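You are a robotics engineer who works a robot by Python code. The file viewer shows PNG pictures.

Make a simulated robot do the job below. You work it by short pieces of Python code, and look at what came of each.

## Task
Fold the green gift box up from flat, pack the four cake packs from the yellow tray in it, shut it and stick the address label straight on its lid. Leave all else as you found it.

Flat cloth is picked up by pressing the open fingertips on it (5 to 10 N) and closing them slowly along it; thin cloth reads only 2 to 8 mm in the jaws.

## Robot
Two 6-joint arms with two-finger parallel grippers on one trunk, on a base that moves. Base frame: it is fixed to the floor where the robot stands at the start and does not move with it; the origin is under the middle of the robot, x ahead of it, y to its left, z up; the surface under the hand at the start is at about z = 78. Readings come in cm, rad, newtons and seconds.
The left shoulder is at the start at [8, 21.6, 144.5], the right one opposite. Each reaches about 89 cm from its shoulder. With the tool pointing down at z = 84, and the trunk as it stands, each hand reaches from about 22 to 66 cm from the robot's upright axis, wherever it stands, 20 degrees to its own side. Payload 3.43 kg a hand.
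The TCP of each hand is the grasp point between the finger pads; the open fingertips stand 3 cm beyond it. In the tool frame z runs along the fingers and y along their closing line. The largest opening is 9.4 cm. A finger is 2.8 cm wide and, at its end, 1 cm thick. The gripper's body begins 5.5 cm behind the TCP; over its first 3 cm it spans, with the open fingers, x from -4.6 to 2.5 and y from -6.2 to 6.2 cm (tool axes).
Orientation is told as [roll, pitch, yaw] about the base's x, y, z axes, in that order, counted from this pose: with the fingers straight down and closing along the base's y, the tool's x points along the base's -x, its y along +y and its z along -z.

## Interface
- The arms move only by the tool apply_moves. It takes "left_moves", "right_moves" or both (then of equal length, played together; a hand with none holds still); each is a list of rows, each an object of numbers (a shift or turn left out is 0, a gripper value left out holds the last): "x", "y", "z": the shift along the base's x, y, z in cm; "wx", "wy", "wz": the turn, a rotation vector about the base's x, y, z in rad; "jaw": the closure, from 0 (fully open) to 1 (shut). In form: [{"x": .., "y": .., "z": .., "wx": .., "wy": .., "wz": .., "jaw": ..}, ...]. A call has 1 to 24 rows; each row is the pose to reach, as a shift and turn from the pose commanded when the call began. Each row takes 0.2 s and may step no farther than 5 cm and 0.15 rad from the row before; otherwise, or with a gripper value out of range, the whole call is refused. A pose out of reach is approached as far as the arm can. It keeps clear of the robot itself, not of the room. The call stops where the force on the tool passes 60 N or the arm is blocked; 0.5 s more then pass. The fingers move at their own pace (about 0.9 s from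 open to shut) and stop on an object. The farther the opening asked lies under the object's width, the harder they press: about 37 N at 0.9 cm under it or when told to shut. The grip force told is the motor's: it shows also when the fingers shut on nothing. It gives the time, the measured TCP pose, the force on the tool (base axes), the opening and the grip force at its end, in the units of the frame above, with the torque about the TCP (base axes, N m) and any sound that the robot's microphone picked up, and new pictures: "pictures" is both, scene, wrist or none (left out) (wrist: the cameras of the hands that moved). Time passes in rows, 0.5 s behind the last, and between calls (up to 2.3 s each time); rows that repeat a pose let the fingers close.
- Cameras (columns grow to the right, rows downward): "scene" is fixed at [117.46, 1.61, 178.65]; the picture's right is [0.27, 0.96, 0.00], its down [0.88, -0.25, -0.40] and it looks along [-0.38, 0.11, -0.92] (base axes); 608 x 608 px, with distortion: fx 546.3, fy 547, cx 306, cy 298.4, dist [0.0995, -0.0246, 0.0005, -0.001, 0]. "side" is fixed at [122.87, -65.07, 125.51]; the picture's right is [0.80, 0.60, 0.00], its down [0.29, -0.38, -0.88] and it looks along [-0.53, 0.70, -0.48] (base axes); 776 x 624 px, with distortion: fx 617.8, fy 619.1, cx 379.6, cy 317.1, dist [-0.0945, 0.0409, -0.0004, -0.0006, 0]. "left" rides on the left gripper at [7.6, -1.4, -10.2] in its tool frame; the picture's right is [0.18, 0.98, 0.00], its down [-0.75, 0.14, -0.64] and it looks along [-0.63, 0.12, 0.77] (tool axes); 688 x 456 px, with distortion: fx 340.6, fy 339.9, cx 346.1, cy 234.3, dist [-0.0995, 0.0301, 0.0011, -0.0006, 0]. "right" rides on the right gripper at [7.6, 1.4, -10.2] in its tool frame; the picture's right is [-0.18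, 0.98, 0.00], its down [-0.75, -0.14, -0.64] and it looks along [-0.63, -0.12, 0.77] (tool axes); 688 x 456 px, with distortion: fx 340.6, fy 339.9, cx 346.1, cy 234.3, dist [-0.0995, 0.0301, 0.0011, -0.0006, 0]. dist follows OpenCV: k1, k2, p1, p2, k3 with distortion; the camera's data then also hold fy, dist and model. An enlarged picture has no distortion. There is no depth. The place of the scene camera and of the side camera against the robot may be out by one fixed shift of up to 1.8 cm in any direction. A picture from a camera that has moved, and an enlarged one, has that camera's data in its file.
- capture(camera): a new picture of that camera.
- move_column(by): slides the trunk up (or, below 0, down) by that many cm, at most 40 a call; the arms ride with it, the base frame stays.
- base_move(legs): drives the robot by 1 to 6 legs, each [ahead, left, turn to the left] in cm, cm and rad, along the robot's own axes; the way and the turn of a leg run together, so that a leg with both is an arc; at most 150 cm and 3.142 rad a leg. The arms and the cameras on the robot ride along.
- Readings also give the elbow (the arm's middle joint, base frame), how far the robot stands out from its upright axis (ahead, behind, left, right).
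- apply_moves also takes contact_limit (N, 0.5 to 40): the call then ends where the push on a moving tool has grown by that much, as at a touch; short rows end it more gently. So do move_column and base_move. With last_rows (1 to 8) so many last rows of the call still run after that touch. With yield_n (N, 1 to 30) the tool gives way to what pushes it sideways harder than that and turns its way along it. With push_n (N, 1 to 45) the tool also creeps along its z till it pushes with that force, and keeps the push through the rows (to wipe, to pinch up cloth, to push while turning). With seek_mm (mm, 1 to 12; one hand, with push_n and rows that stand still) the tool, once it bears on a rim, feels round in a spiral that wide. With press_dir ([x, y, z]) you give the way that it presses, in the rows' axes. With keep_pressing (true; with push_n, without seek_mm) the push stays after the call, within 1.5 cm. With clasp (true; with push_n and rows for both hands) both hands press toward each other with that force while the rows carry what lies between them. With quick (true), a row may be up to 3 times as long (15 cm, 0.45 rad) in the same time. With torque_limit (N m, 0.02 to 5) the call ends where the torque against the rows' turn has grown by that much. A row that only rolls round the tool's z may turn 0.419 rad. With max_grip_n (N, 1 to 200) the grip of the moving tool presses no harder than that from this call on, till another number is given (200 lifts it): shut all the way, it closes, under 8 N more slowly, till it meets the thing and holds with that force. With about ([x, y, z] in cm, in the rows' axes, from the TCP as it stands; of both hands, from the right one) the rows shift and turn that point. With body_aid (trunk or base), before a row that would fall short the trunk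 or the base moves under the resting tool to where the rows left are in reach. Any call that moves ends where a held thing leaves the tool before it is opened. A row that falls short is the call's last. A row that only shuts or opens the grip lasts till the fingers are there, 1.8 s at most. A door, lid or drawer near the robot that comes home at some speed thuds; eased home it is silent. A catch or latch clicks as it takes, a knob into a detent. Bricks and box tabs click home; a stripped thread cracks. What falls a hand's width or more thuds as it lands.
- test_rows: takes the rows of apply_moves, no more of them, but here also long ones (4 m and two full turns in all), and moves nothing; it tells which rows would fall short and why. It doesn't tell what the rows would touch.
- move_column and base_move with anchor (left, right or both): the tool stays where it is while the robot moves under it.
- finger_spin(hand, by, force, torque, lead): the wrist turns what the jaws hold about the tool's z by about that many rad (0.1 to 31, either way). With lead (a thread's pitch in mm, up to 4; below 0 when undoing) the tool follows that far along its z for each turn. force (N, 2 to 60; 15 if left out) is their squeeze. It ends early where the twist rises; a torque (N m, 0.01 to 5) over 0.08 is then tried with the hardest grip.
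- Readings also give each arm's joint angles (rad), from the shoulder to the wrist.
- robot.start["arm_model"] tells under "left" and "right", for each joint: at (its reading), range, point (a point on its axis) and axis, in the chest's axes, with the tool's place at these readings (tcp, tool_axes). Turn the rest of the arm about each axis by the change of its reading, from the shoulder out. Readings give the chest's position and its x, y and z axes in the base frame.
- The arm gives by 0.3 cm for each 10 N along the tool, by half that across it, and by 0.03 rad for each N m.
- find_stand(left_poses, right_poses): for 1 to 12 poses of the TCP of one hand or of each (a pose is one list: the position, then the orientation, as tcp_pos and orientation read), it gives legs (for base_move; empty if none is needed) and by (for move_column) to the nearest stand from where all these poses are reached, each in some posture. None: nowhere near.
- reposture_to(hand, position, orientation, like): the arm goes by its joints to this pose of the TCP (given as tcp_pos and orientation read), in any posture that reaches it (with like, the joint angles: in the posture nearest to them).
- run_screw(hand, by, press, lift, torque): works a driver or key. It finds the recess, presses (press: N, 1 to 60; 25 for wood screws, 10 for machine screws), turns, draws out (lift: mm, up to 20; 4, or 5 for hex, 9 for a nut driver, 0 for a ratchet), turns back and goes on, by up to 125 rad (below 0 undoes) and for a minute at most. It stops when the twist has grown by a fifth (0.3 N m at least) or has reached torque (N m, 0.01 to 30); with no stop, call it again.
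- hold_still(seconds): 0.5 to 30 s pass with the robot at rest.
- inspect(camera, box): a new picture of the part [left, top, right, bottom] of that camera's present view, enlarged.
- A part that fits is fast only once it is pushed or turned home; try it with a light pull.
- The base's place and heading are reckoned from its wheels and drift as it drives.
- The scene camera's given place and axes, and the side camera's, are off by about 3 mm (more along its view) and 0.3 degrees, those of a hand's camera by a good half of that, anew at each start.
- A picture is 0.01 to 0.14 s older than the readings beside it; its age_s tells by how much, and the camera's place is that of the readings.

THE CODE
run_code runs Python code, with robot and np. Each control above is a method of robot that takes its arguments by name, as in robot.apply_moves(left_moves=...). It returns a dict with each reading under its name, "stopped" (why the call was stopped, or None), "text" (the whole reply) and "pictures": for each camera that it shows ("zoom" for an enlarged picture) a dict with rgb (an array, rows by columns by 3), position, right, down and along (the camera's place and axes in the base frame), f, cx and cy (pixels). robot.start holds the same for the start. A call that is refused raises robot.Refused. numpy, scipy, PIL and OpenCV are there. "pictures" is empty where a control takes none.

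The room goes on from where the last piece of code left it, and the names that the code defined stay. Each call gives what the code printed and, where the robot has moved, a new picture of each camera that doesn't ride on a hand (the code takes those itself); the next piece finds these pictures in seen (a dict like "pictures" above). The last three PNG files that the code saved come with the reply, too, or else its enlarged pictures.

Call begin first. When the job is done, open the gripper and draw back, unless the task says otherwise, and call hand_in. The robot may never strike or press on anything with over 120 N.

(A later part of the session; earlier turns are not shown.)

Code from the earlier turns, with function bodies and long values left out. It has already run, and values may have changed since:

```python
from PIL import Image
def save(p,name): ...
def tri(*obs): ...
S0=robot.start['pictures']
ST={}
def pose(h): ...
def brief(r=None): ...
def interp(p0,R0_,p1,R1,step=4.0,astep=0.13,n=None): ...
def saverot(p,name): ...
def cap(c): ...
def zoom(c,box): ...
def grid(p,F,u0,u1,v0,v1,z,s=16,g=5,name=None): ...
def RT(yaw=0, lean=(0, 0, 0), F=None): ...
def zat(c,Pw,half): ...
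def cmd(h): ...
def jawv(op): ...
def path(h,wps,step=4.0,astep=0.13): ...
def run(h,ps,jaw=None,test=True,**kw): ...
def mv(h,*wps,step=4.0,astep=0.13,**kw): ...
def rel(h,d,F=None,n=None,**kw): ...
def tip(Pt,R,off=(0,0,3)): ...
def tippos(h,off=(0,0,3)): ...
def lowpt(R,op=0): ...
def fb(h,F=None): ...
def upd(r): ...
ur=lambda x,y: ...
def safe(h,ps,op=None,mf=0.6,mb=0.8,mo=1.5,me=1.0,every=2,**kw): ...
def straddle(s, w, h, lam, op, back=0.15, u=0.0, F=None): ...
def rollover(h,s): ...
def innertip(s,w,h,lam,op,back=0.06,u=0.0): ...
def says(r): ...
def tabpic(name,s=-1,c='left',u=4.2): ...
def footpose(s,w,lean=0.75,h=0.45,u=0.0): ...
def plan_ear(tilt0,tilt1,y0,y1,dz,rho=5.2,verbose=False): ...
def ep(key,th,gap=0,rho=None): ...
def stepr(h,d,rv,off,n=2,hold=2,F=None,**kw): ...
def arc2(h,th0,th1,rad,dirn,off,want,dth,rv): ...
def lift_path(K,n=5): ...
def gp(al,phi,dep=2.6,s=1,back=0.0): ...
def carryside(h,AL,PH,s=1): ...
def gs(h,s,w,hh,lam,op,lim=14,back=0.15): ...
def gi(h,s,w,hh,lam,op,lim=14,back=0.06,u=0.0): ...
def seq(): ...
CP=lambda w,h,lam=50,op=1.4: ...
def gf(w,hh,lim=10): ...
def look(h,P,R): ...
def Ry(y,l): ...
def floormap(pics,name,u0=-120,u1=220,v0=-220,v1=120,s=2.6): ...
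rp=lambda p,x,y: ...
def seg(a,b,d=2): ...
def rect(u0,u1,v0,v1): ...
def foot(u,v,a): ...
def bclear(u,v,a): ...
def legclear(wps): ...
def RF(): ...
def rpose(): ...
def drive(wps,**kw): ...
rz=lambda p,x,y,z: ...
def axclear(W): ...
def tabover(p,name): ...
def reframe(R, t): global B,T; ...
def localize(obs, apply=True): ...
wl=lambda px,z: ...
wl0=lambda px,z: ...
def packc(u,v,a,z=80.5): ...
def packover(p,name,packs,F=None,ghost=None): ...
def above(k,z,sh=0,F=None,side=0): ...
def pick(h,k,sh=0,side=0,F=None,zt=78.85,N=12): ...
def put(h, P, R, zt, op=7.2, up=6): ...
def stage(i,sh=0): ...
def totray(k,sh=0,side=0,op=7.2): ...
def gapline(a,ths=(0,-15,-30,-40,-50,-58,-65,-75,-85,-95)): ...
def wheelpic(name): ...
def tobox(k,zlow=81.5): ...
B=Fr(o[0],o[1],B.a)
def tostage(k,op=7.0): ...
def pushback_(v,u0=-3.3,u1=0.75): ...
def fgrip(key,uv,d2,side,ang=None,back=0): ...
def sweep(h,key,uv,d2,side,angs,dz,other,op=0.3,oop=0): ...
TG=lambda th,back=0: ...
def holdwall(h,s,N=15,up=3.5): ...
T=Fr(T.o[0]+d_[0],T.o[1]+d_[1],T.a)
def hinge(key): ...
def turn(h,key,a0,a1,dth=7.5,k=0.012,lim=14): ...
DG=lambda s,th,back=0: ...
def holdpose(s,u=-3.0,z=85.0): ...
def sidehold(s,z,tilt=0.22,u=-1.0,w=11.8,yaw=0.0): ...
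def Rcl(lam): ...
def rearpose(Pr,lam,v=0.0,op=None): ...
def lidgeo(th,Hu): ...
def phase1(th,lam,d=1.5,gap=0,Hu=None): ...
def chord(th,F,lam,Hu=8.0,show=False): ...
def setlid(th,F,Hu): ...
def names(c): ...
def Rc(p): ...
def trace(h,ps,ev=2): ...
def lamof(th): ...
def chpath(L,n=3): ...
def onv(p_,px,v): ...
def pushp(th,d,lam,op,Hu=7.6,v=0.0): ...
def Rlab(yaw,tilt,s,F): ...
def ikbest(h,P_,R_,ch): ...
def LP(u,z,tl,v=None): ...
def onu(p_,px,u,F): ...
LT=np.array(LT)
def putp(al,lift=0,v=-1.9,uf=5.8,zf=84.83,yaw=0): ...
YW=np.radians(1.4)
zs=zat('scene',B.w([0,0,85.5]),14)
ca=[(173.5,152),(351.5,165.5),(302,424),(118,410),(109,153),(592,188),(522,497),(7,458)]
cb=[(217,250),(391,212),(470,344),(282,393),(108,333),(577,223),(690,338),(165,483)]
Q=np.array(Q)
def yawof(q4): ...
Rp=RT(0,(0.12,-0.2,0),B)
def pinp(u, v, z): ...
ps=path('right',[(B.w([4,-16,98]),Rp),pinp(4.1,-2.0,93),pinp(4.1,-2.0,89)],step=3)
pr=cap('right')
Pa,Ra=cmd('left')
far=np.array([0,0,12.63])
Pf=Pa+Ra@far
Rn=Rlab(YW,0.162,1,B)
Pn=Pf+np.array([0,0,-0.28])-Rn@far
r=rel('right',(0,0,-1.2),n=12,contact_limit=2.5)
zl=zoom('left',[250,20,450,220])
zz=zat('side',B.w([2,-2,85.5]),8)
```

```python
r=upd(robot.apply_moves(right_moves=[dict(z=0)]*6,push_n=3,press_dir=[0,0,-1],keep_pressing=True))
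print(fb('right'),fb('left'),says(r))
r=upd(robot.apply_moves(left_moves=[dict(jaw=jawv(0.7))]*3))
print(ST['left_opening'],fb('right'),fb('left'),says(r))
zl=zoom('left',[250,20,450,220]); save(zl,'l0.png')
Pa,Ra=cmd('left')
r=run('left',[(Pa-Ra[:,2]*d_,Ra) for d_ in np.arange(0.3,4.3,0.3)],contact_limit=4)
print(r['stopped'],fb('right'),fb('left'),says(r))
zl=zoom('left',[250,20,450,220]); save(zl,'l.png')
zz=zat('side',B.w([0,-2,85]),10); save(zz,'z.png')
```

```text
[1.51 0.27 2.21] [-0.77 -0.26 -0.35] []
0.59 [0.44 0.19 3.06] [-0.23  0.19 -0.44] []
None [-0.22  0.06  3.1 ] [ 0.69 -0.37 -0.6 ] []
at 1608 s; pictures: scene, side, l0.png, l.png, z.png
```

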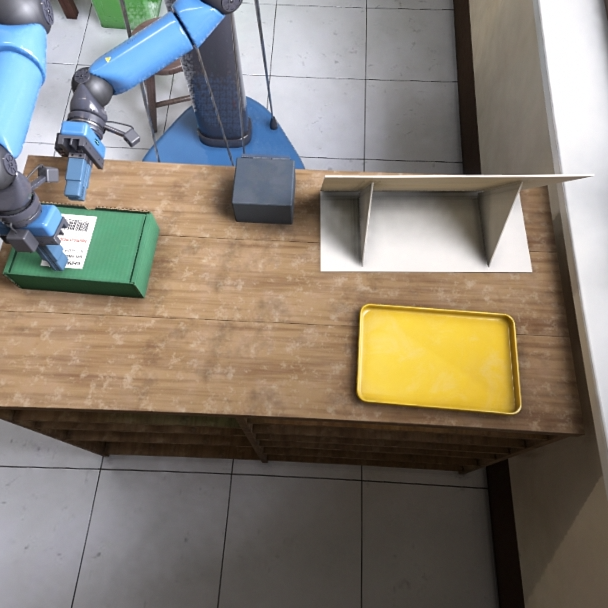

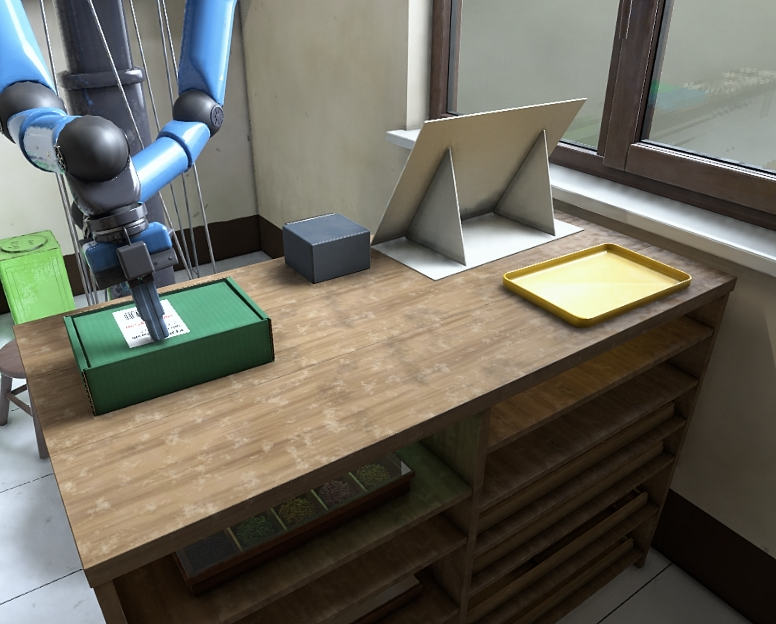

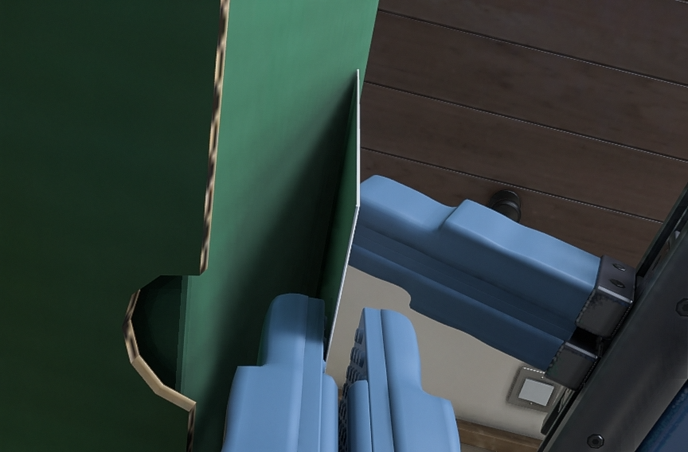

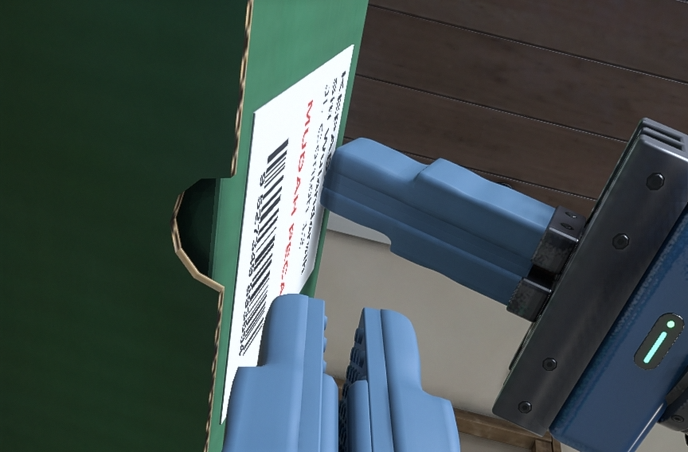

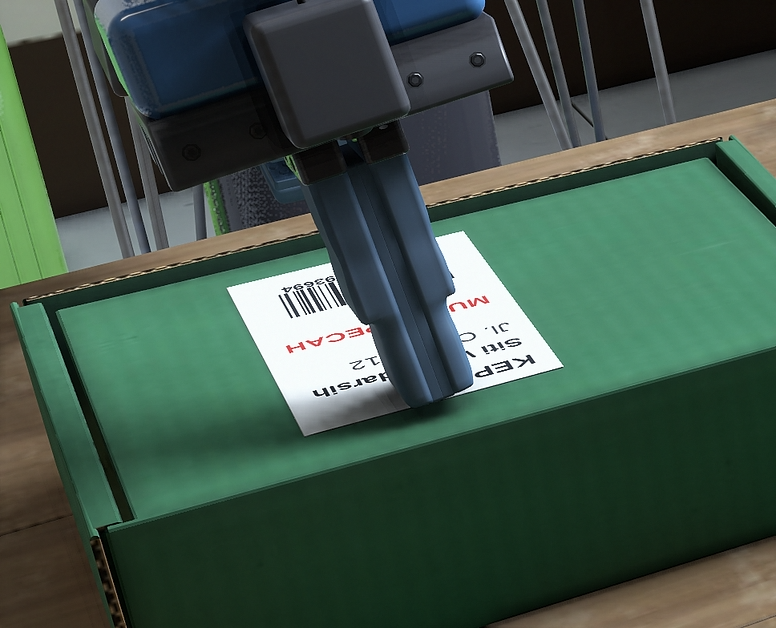

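```python
Pa,Ra=cmd('left')
Rm=Rlab(-0.02,0.3,1,T)
ps=path('left',[(Pa+B.R@np.array([-2,1,3]),Ra),(tip(T.w([50,12,96]),Rm),Rm)],step=3,astep=0.08)
safe('left',ps,op=0.7,mf=0.3,mb=0.5)
r=upd(robot.apply_moves(right_moves=[dict(z=z_) for z_ in (0.4,0.8,1.6,2.4,3.2)]))
Rv=RT(0,(0,-0.15,0),B)
mv('right',(tip(B.w([0,-12,95]),Rv),Rv))
zs=zat('scene',B.w([0,0,85]),14); save(zs,'zs.png')
zz=zat('side',B.w([0,0,85]),14); save(zz,'z.png')
grid(zs,B,-10,10,-13,13,84.55,35,1,'g.png')
```

```text
left n=9 ik 0.0 | other (4.0, 'fingers', 'cam', 2) | env (6.8, 'body', 'table', 0) | box (10.2, 'body', 'front', 0) | fingers (2.8, 'f', 'front', 0) | q [-0.63 -0.28  0.    2.07 -0.87 -0.79 -0.68]
Traceback (most recent call last):
  File "code246", line 4, in <module>
    safe('left',ps,op=0.7,mf=0.3,mb=0.5)
    ~~~~^^^^^^^^^^^^^^^^^^^^^^^^^^^^^^^^
  File "code61", line 8, in safe
    return run(h,ps,**kw)
  File "code16", line 31, in run
    if 'every row is in reach' not in t: raise RuntimeError(t)
                                         ^^^^^^^^^^^^^^^^^^^^^
RuntimeError: left hand would fall short: row 1, 2 (row 1: the arm would meet the robot's body; short by 1.2 cm and 0.0 rad; another posture of the arm reaches the last pose; with body_aid the robot looks for a place from which the rows are in reach)
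at 1608 s; pictures: scene, side
```

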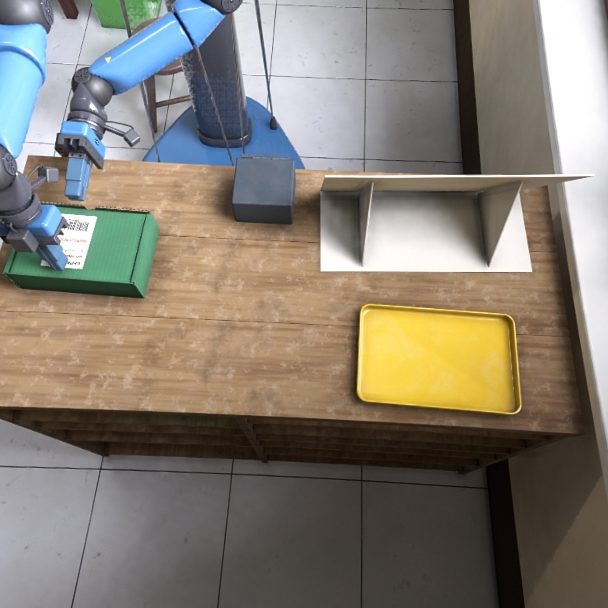

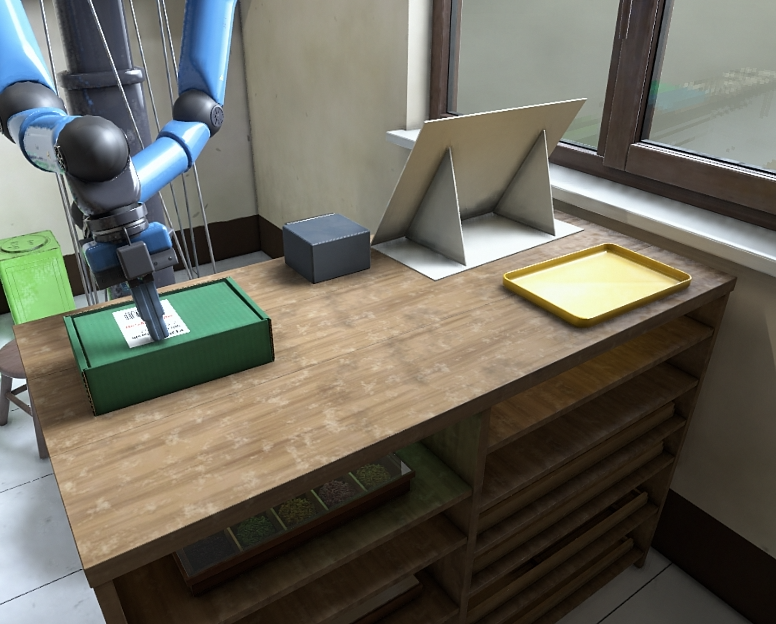

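```python
ps=path('left',[(Pa+B.R@np.array([0,8,0.8]),Ra),(Pa+B.R@np.array([0,14,4]),Ra),(tip(T.w([52,14,96]),Rm),Rm)],step=3,astep=0.08)
safe('left',ps,op=0.7,mf=0.3,mb=0.5)
r=upd(robot.apply_moves(right_moves=[dict(z=z_) for z_ in (0.4,0.8,1.6,2.4,3.2)]))
Rv=RT(0,(0,-0.2,0),B)
mv('right',(tip(B.w([0,-12,93]),Rv),Rv))
zs=zat('scene',B.w([0,0,85]),14); save(zs,'zs.png')
zz=zat('side',B.w([0,0,85]),14); save(zz,'z.png')
grid(zs,B,-10,10,-13,13,84.55,35,1,'g.png')
```

```text
left n=10 ik 0.0 | other (5.9, 'fingers', 'cam', 0) | env (5.5, 'body', 'table', 0) | box (9.1, 'body', 'front', 0) | fingers (1.2, 'f', 'tuck', 0) | q [-0.52 -0.27  0.    2.06 -0.76 -0.71 -0.79]
at 1613 s; pictures: scene, side, zs.png, z.png, g.png
```

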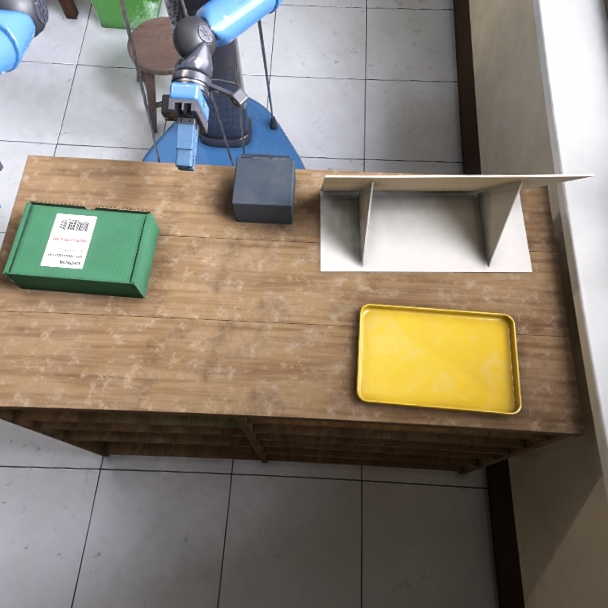

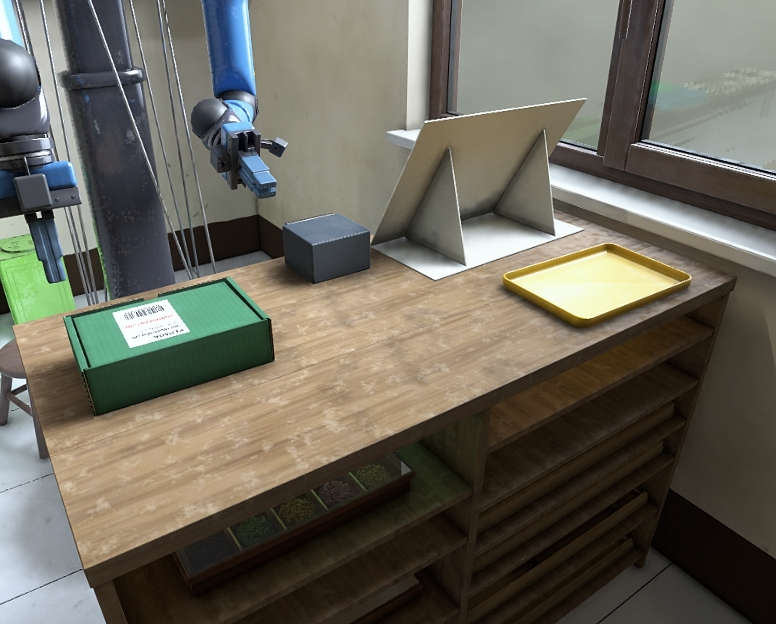

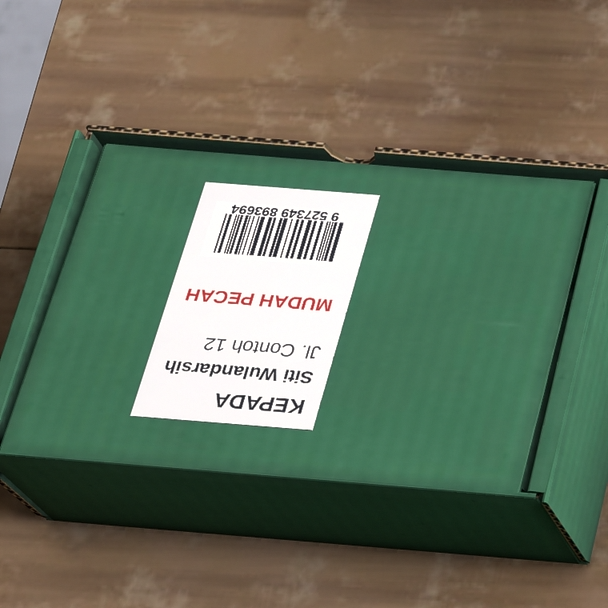

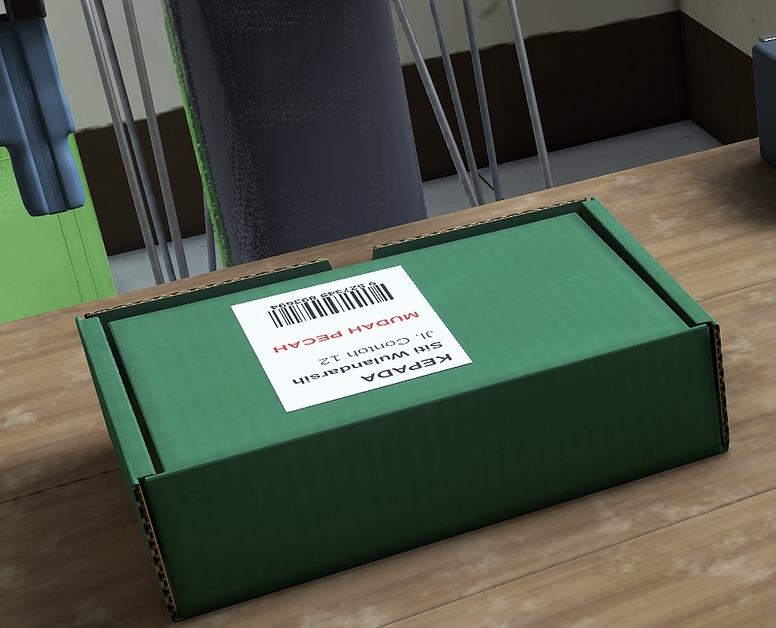

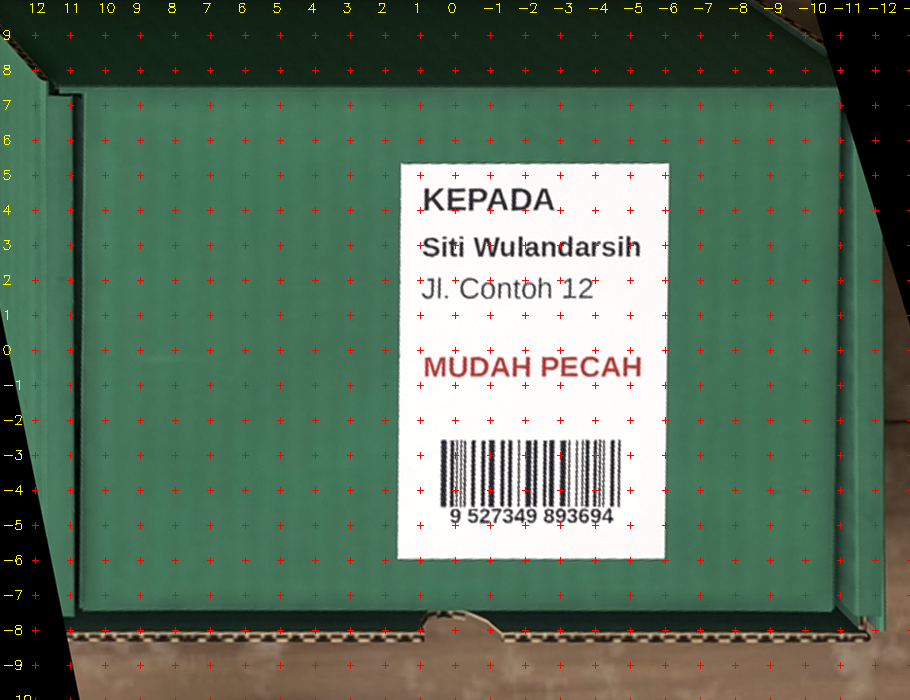

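```python
Rv=RT(0,(0,0.03,0),B); print((B.R.T@Rv[:,2]).round(3))
def lidz(u): return 84.55+0.035*u
def pressat(u,v,N=10,rows=12):
    P_=tip(B.w([u,v,lidz(u)+0.7]),Rv)
    mv('right',(P_,Rv),step=3)
    r=rel('right',(0,0,-1.3),n=7,contact_limit=2.5)
    st=bool(r['stopped'])
    r=upd(robot.apply_moves(right_moves=[dict(z=0)]*rows,push_n=N,press_dir=[0,0,-1]))
    print((u,v),st,B.l(tippos('right')),fb('right'),says(r))
    upd(robot.apply_moves(right_moves=[dict(z=z_) for z_ in (0.4,0.9,1.5)]))
mv('right',(tip(B.w([-0.2,-2.0,88]),Rv),Rv))
pressat(-0.2,-2.0,12,16)
zz=zat('side',B.w([0,0,85]),14); save(zz,'z.png')
```

```text
[-0.03 -0.   -1.  ]
(-0.2, -2.0) True [-0.1  -2.18 84.67] [-2.95 -1.08 11.21] []
at 1621 s; pictures: scene, side, z.png
```

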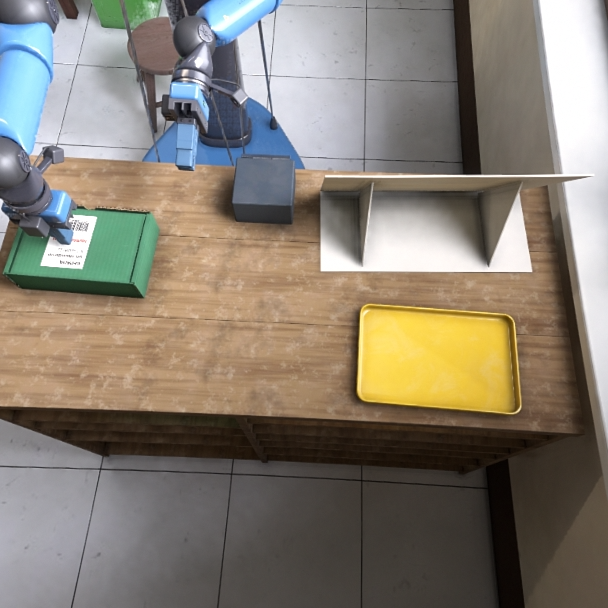

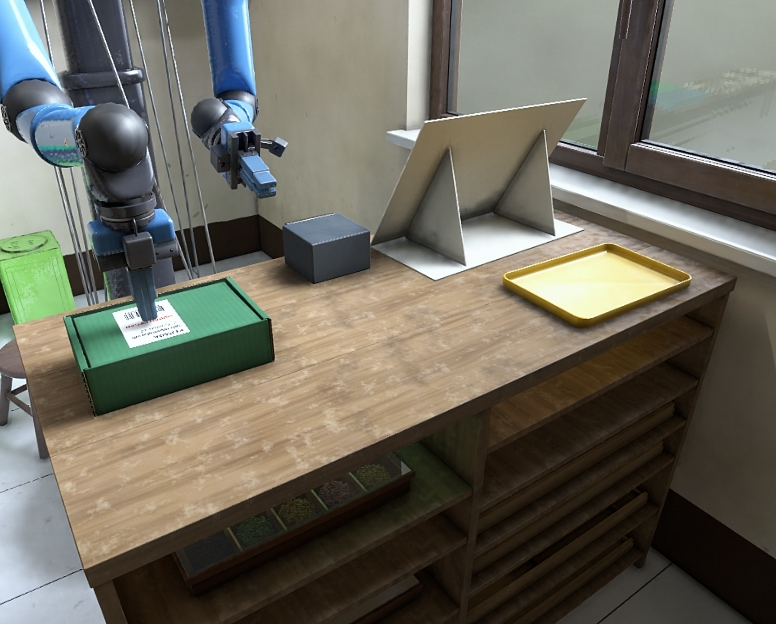

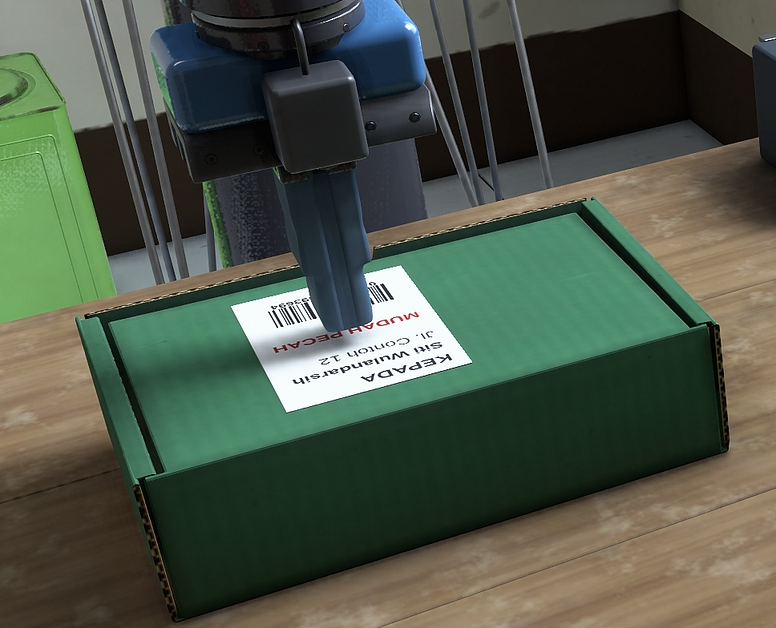

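```python
for (u_,v_) in [(-4.2,-2.0),(-4.2,0.4),(-0.2,0.4),(3.9,0.4),(3.9,-2.0),(3.9,-4.5),(-0.2,-4.5),(-4.2,-4.5)]:
    pressat(u_,v_,9,12)
zz=zat('side',B.w([0,0,85]),14); save(zz,'z.png')
```

```text
(-4.2, -2.0) True [-4.14 -1.94 84.5 ] [-1.98 -0.76  8.01] []
(-4.2, 0.4) True [-4.04  0.55 84.44] [-1.6  -0.81  8.39] []
(-0.2, 0.4) True [-0.22  0.47 84.76] [-2.14 -0.1   8.26] []
(3.9, 0.4) True [ 4.02  0.36 84.8 ] [-2.78 -0.89  8.15] []
(3.9, -2.0) True [ 3.88 -1.96 84.68] [-1.27  0.26  8.3 ] []
(3.9, -4.5) True [ 3.85 -4.5  84.72] [-1.86 -0.57  7.88] []
(-0.2, -4.5) True [-0.1  -4.49 84.58] [-2.05 -0.61  8.05] []
(-4.2, -4.5) True [-4.36 -4.36 84.54] [-2.01 -0.66  8.11] []
at 1669 s; pictures: scene, side, z.png
```

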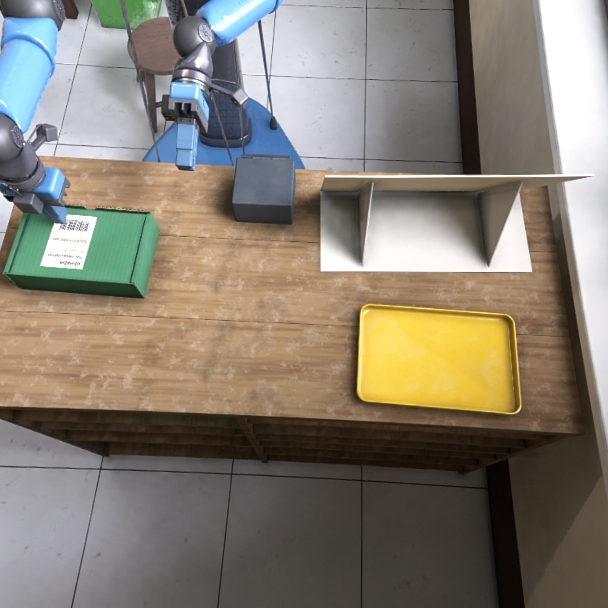

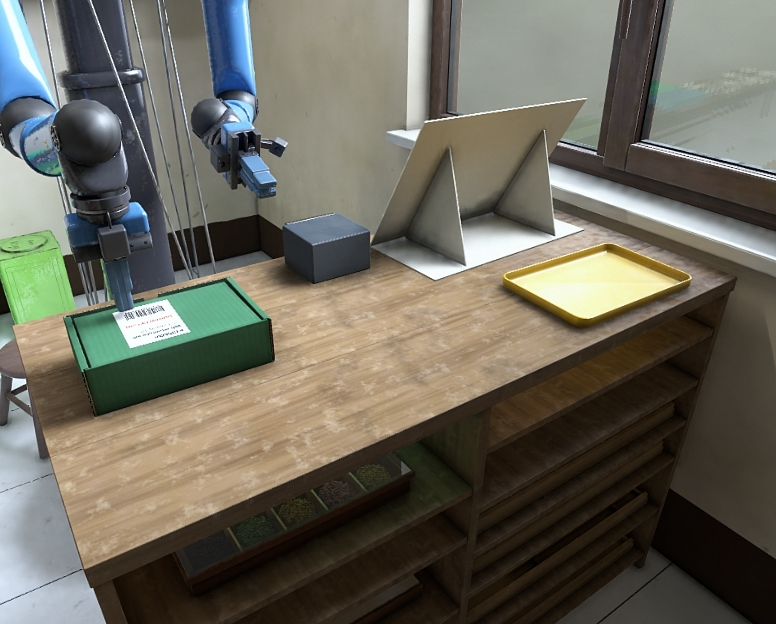

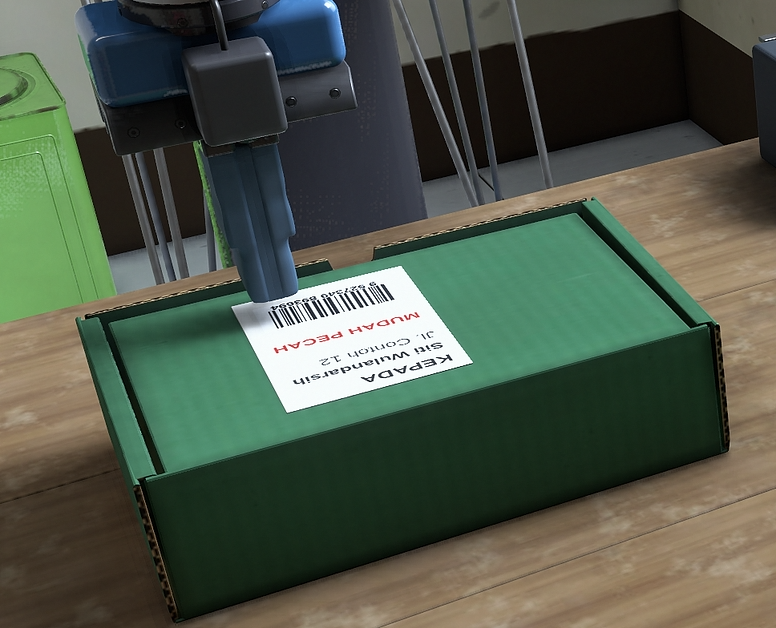

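```python
z0=zat('scene',B.w([0,0,85]),14)
mv('right',(tip(B.w([-0.2,-2.5,lidz(0)+0.7]),Rv),Rv),step=3)
r=rel('right',(0,0,-1.3),n=7,contact_limit=2.5)
r=upd(robot.apply_moves(right_moves=[dict(z=0)]*6,push_n=4,press_dir=[0,0,-1]))
print(B.l(tippos('right')),fb('right'))
dv=B.R@np.array([0,1,0])
r=upd(robot.apply_moves(right_moves=[dict(x=dv[0]*d_,y=dv[1]*d_) for d_ in np.arange(0.1,0.75,0.1)],push_n=4,press_dir=[0,0,-1]))
print(B.l(tippos('right')),fb('right'),says(r))
upd(robot.apply_moves(right_moves=[dict(z=z_) for z_ in (0.4,0.9,1.5,3)]))
Rw=RT(0,(0,-0.25,0),B)
mv('right',(tip(B.w([0,-13,94]),Rw),Rw))
z1=zat('scene',B.w([0,0,85]),14)
grid(z0,B,-10,10,-13,13,84.55,35,1,'g0.png'); grid(z1,B,-10,10,-13,13,84.55,35,1,'g1.png')
```

```text
[-0.17 -2.57 84.6 ] [-0.9  -0.44  3.74]
[-0.15 -1.87 84.53] [-0.8  -3.03  3.7 ] []
at 1677 s; pictures: scene, side, g0.png, g1.png
```

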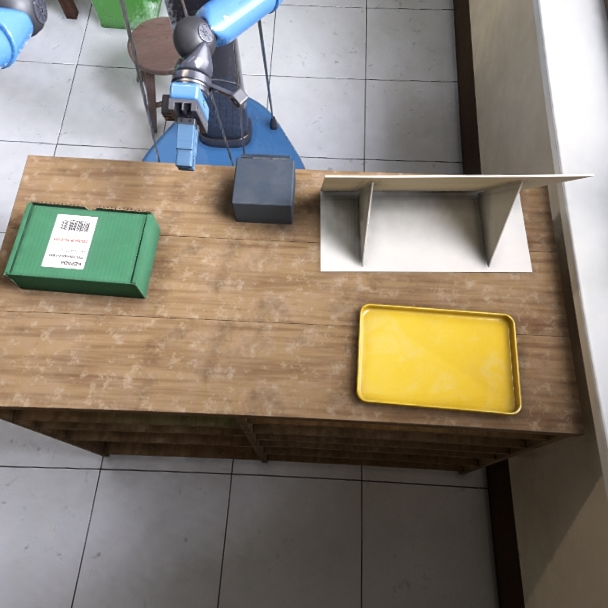

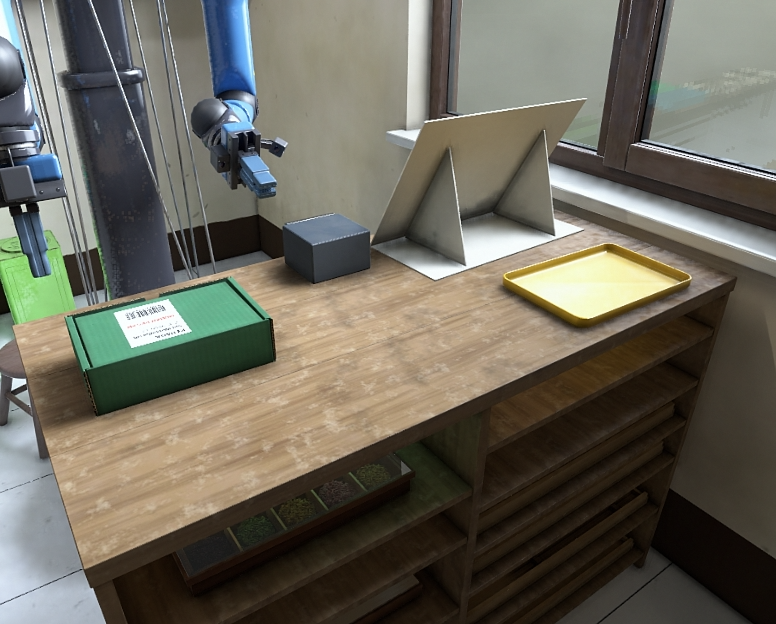

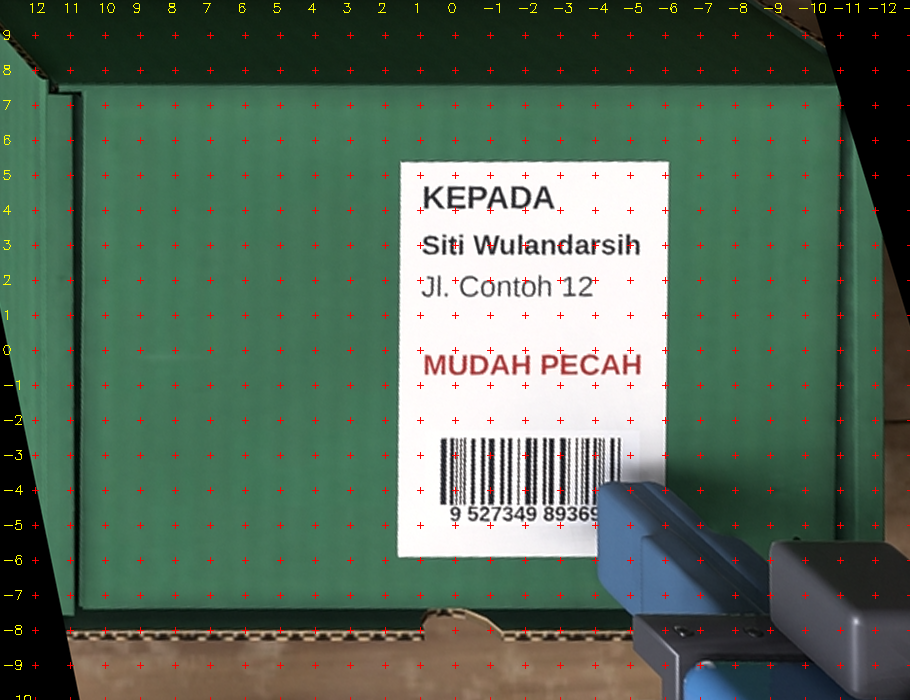

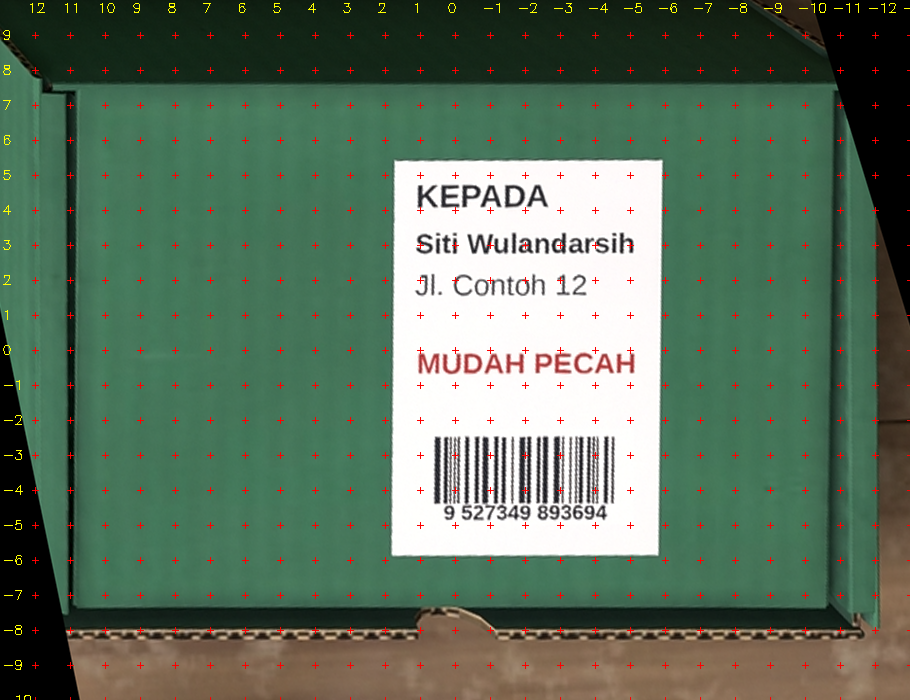

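```python
Rr=RT(0,(0,-0.5,0),T)
safe('right',path('right',[(T.w([50,-27,102]),Rr)]),op=9.4)
Rm=Rlab(0,0.5,1,T)
safe('left',path('left',[(tip(T.w([47,21,101]),Rm),Rm)],step=3,astep=0.08),op=9.4)
for i in range(2):
    r=upd(robot.hold_still(seconds=30)); print(says(r))
brief()
zz=zat('side',B.w([0,0,84]),16); save(zz,'z.png')
zs=zat('scene',B.w([0,0,84]),16); save(zs,'zs.png')
a_=np.asarray(S0['scene']['rgb']).astype(np.uint8); b_=np.asarray(cap('scene')['rgb']).astype(np.uint8)
Image.fromarray(np.hstack([a_,b_])).save('cmp.png')
print(ST['stops so far'])
```

```text
right n=4 ik 0.0 | other (22.8, 'elbow', 'wrist', 0) | env (23.1, 'elbow', 'table', 0) | box (17.7, 'body', 'lid', 0) | fingers (10.1, 'f', 'dustR', 0) | q [ 0.33  0.15  0.    2.2   0.16 -1.87 -0.24]
left n=4 ik 0.0 | other (27.2, 'wrist', 'elbow', 0) | env (7.3, 'fingers', 'printer', 0) | box (18.6, 'body', 'outL', 0) | fingers (12.9, 'f', 'outL', 0) | q [-0.31 -0.36  0.    2.43 -0.31 -1.04 -1.26]
[]
[]
t=1739.7 stop=None
 left: p=[33.68, 8.63, 102.43] o=[1.074, 0.0, -1.732] F=[0.0, 0.04, -0.04] M=[0.0, 0.02, -0.01] open=9.4 g=0.1
 right: p=[32.33, -39.59, 101.9] o=[0.004, -0.5, -0.16] F=[0.01, 0.02, -0.04] M=[0.03, 0.01, -0.03] open=9.34 g=0.1
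3, the hardest at 72 N
at 1740 s; pictures: scene, side, z.png, zs.png, cmp.png
```

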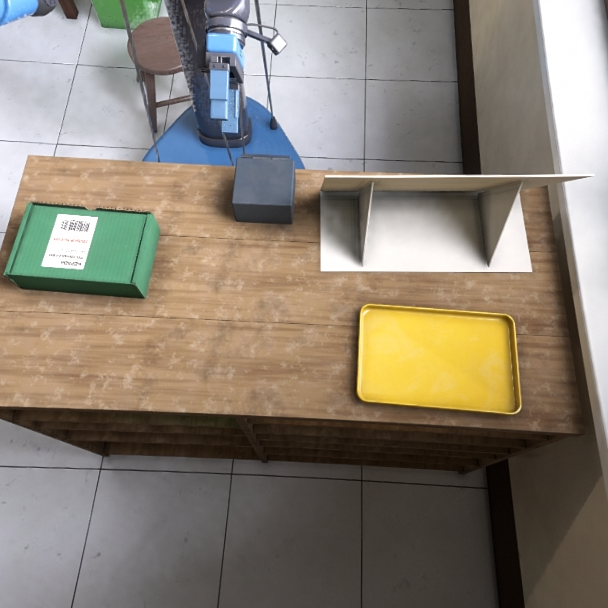

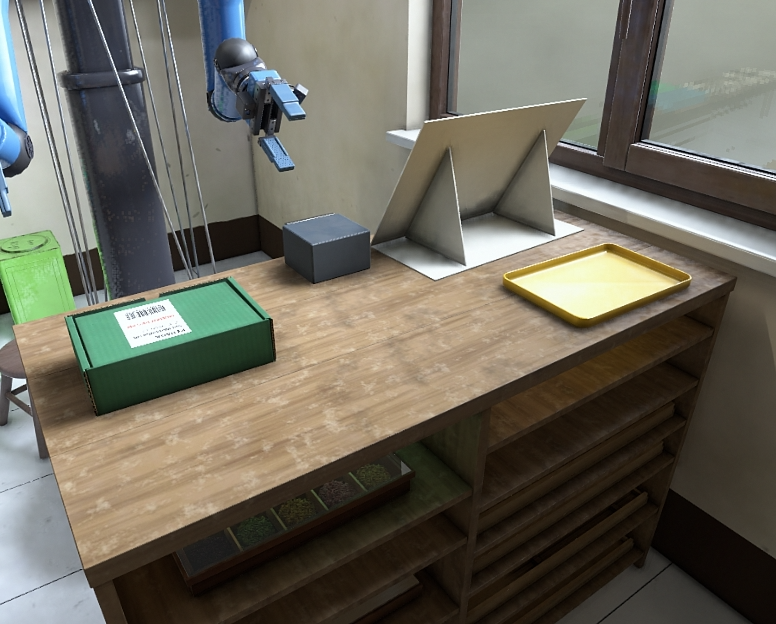

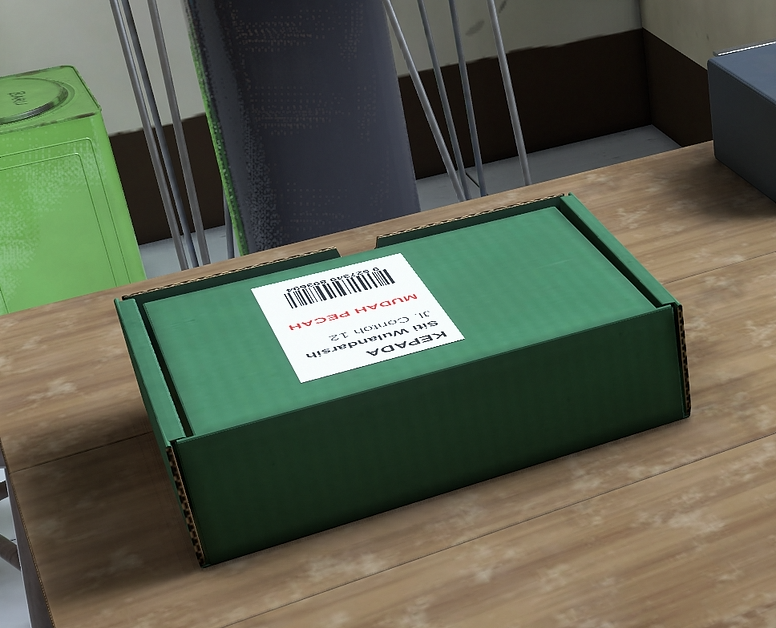

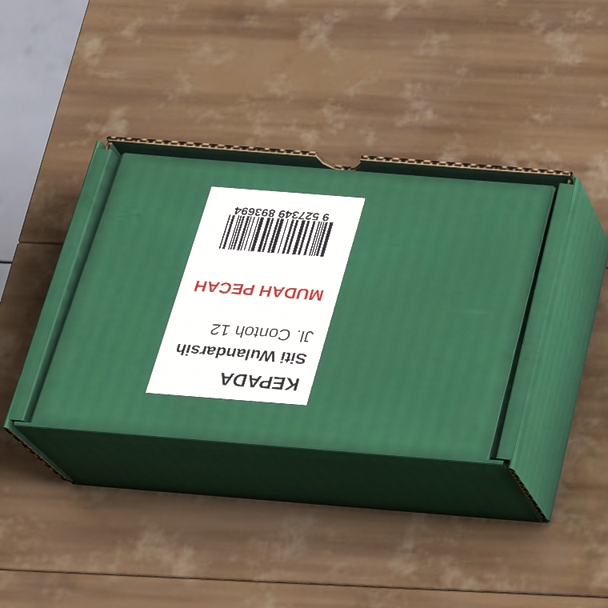

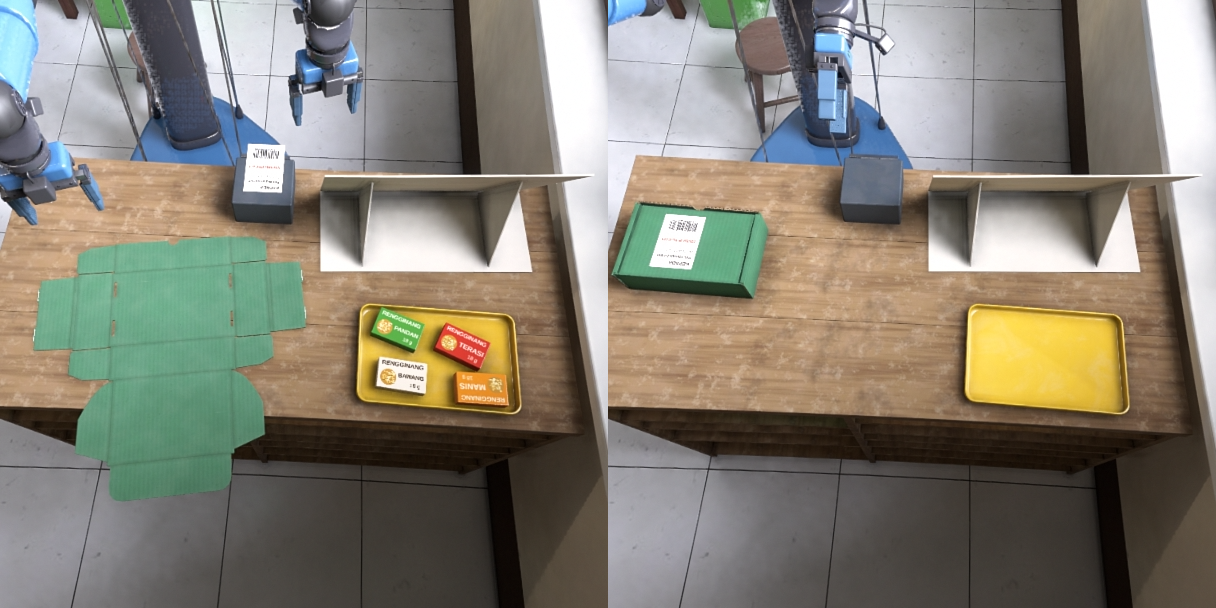

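Request:
hand_in()

```text
Handed in.
```

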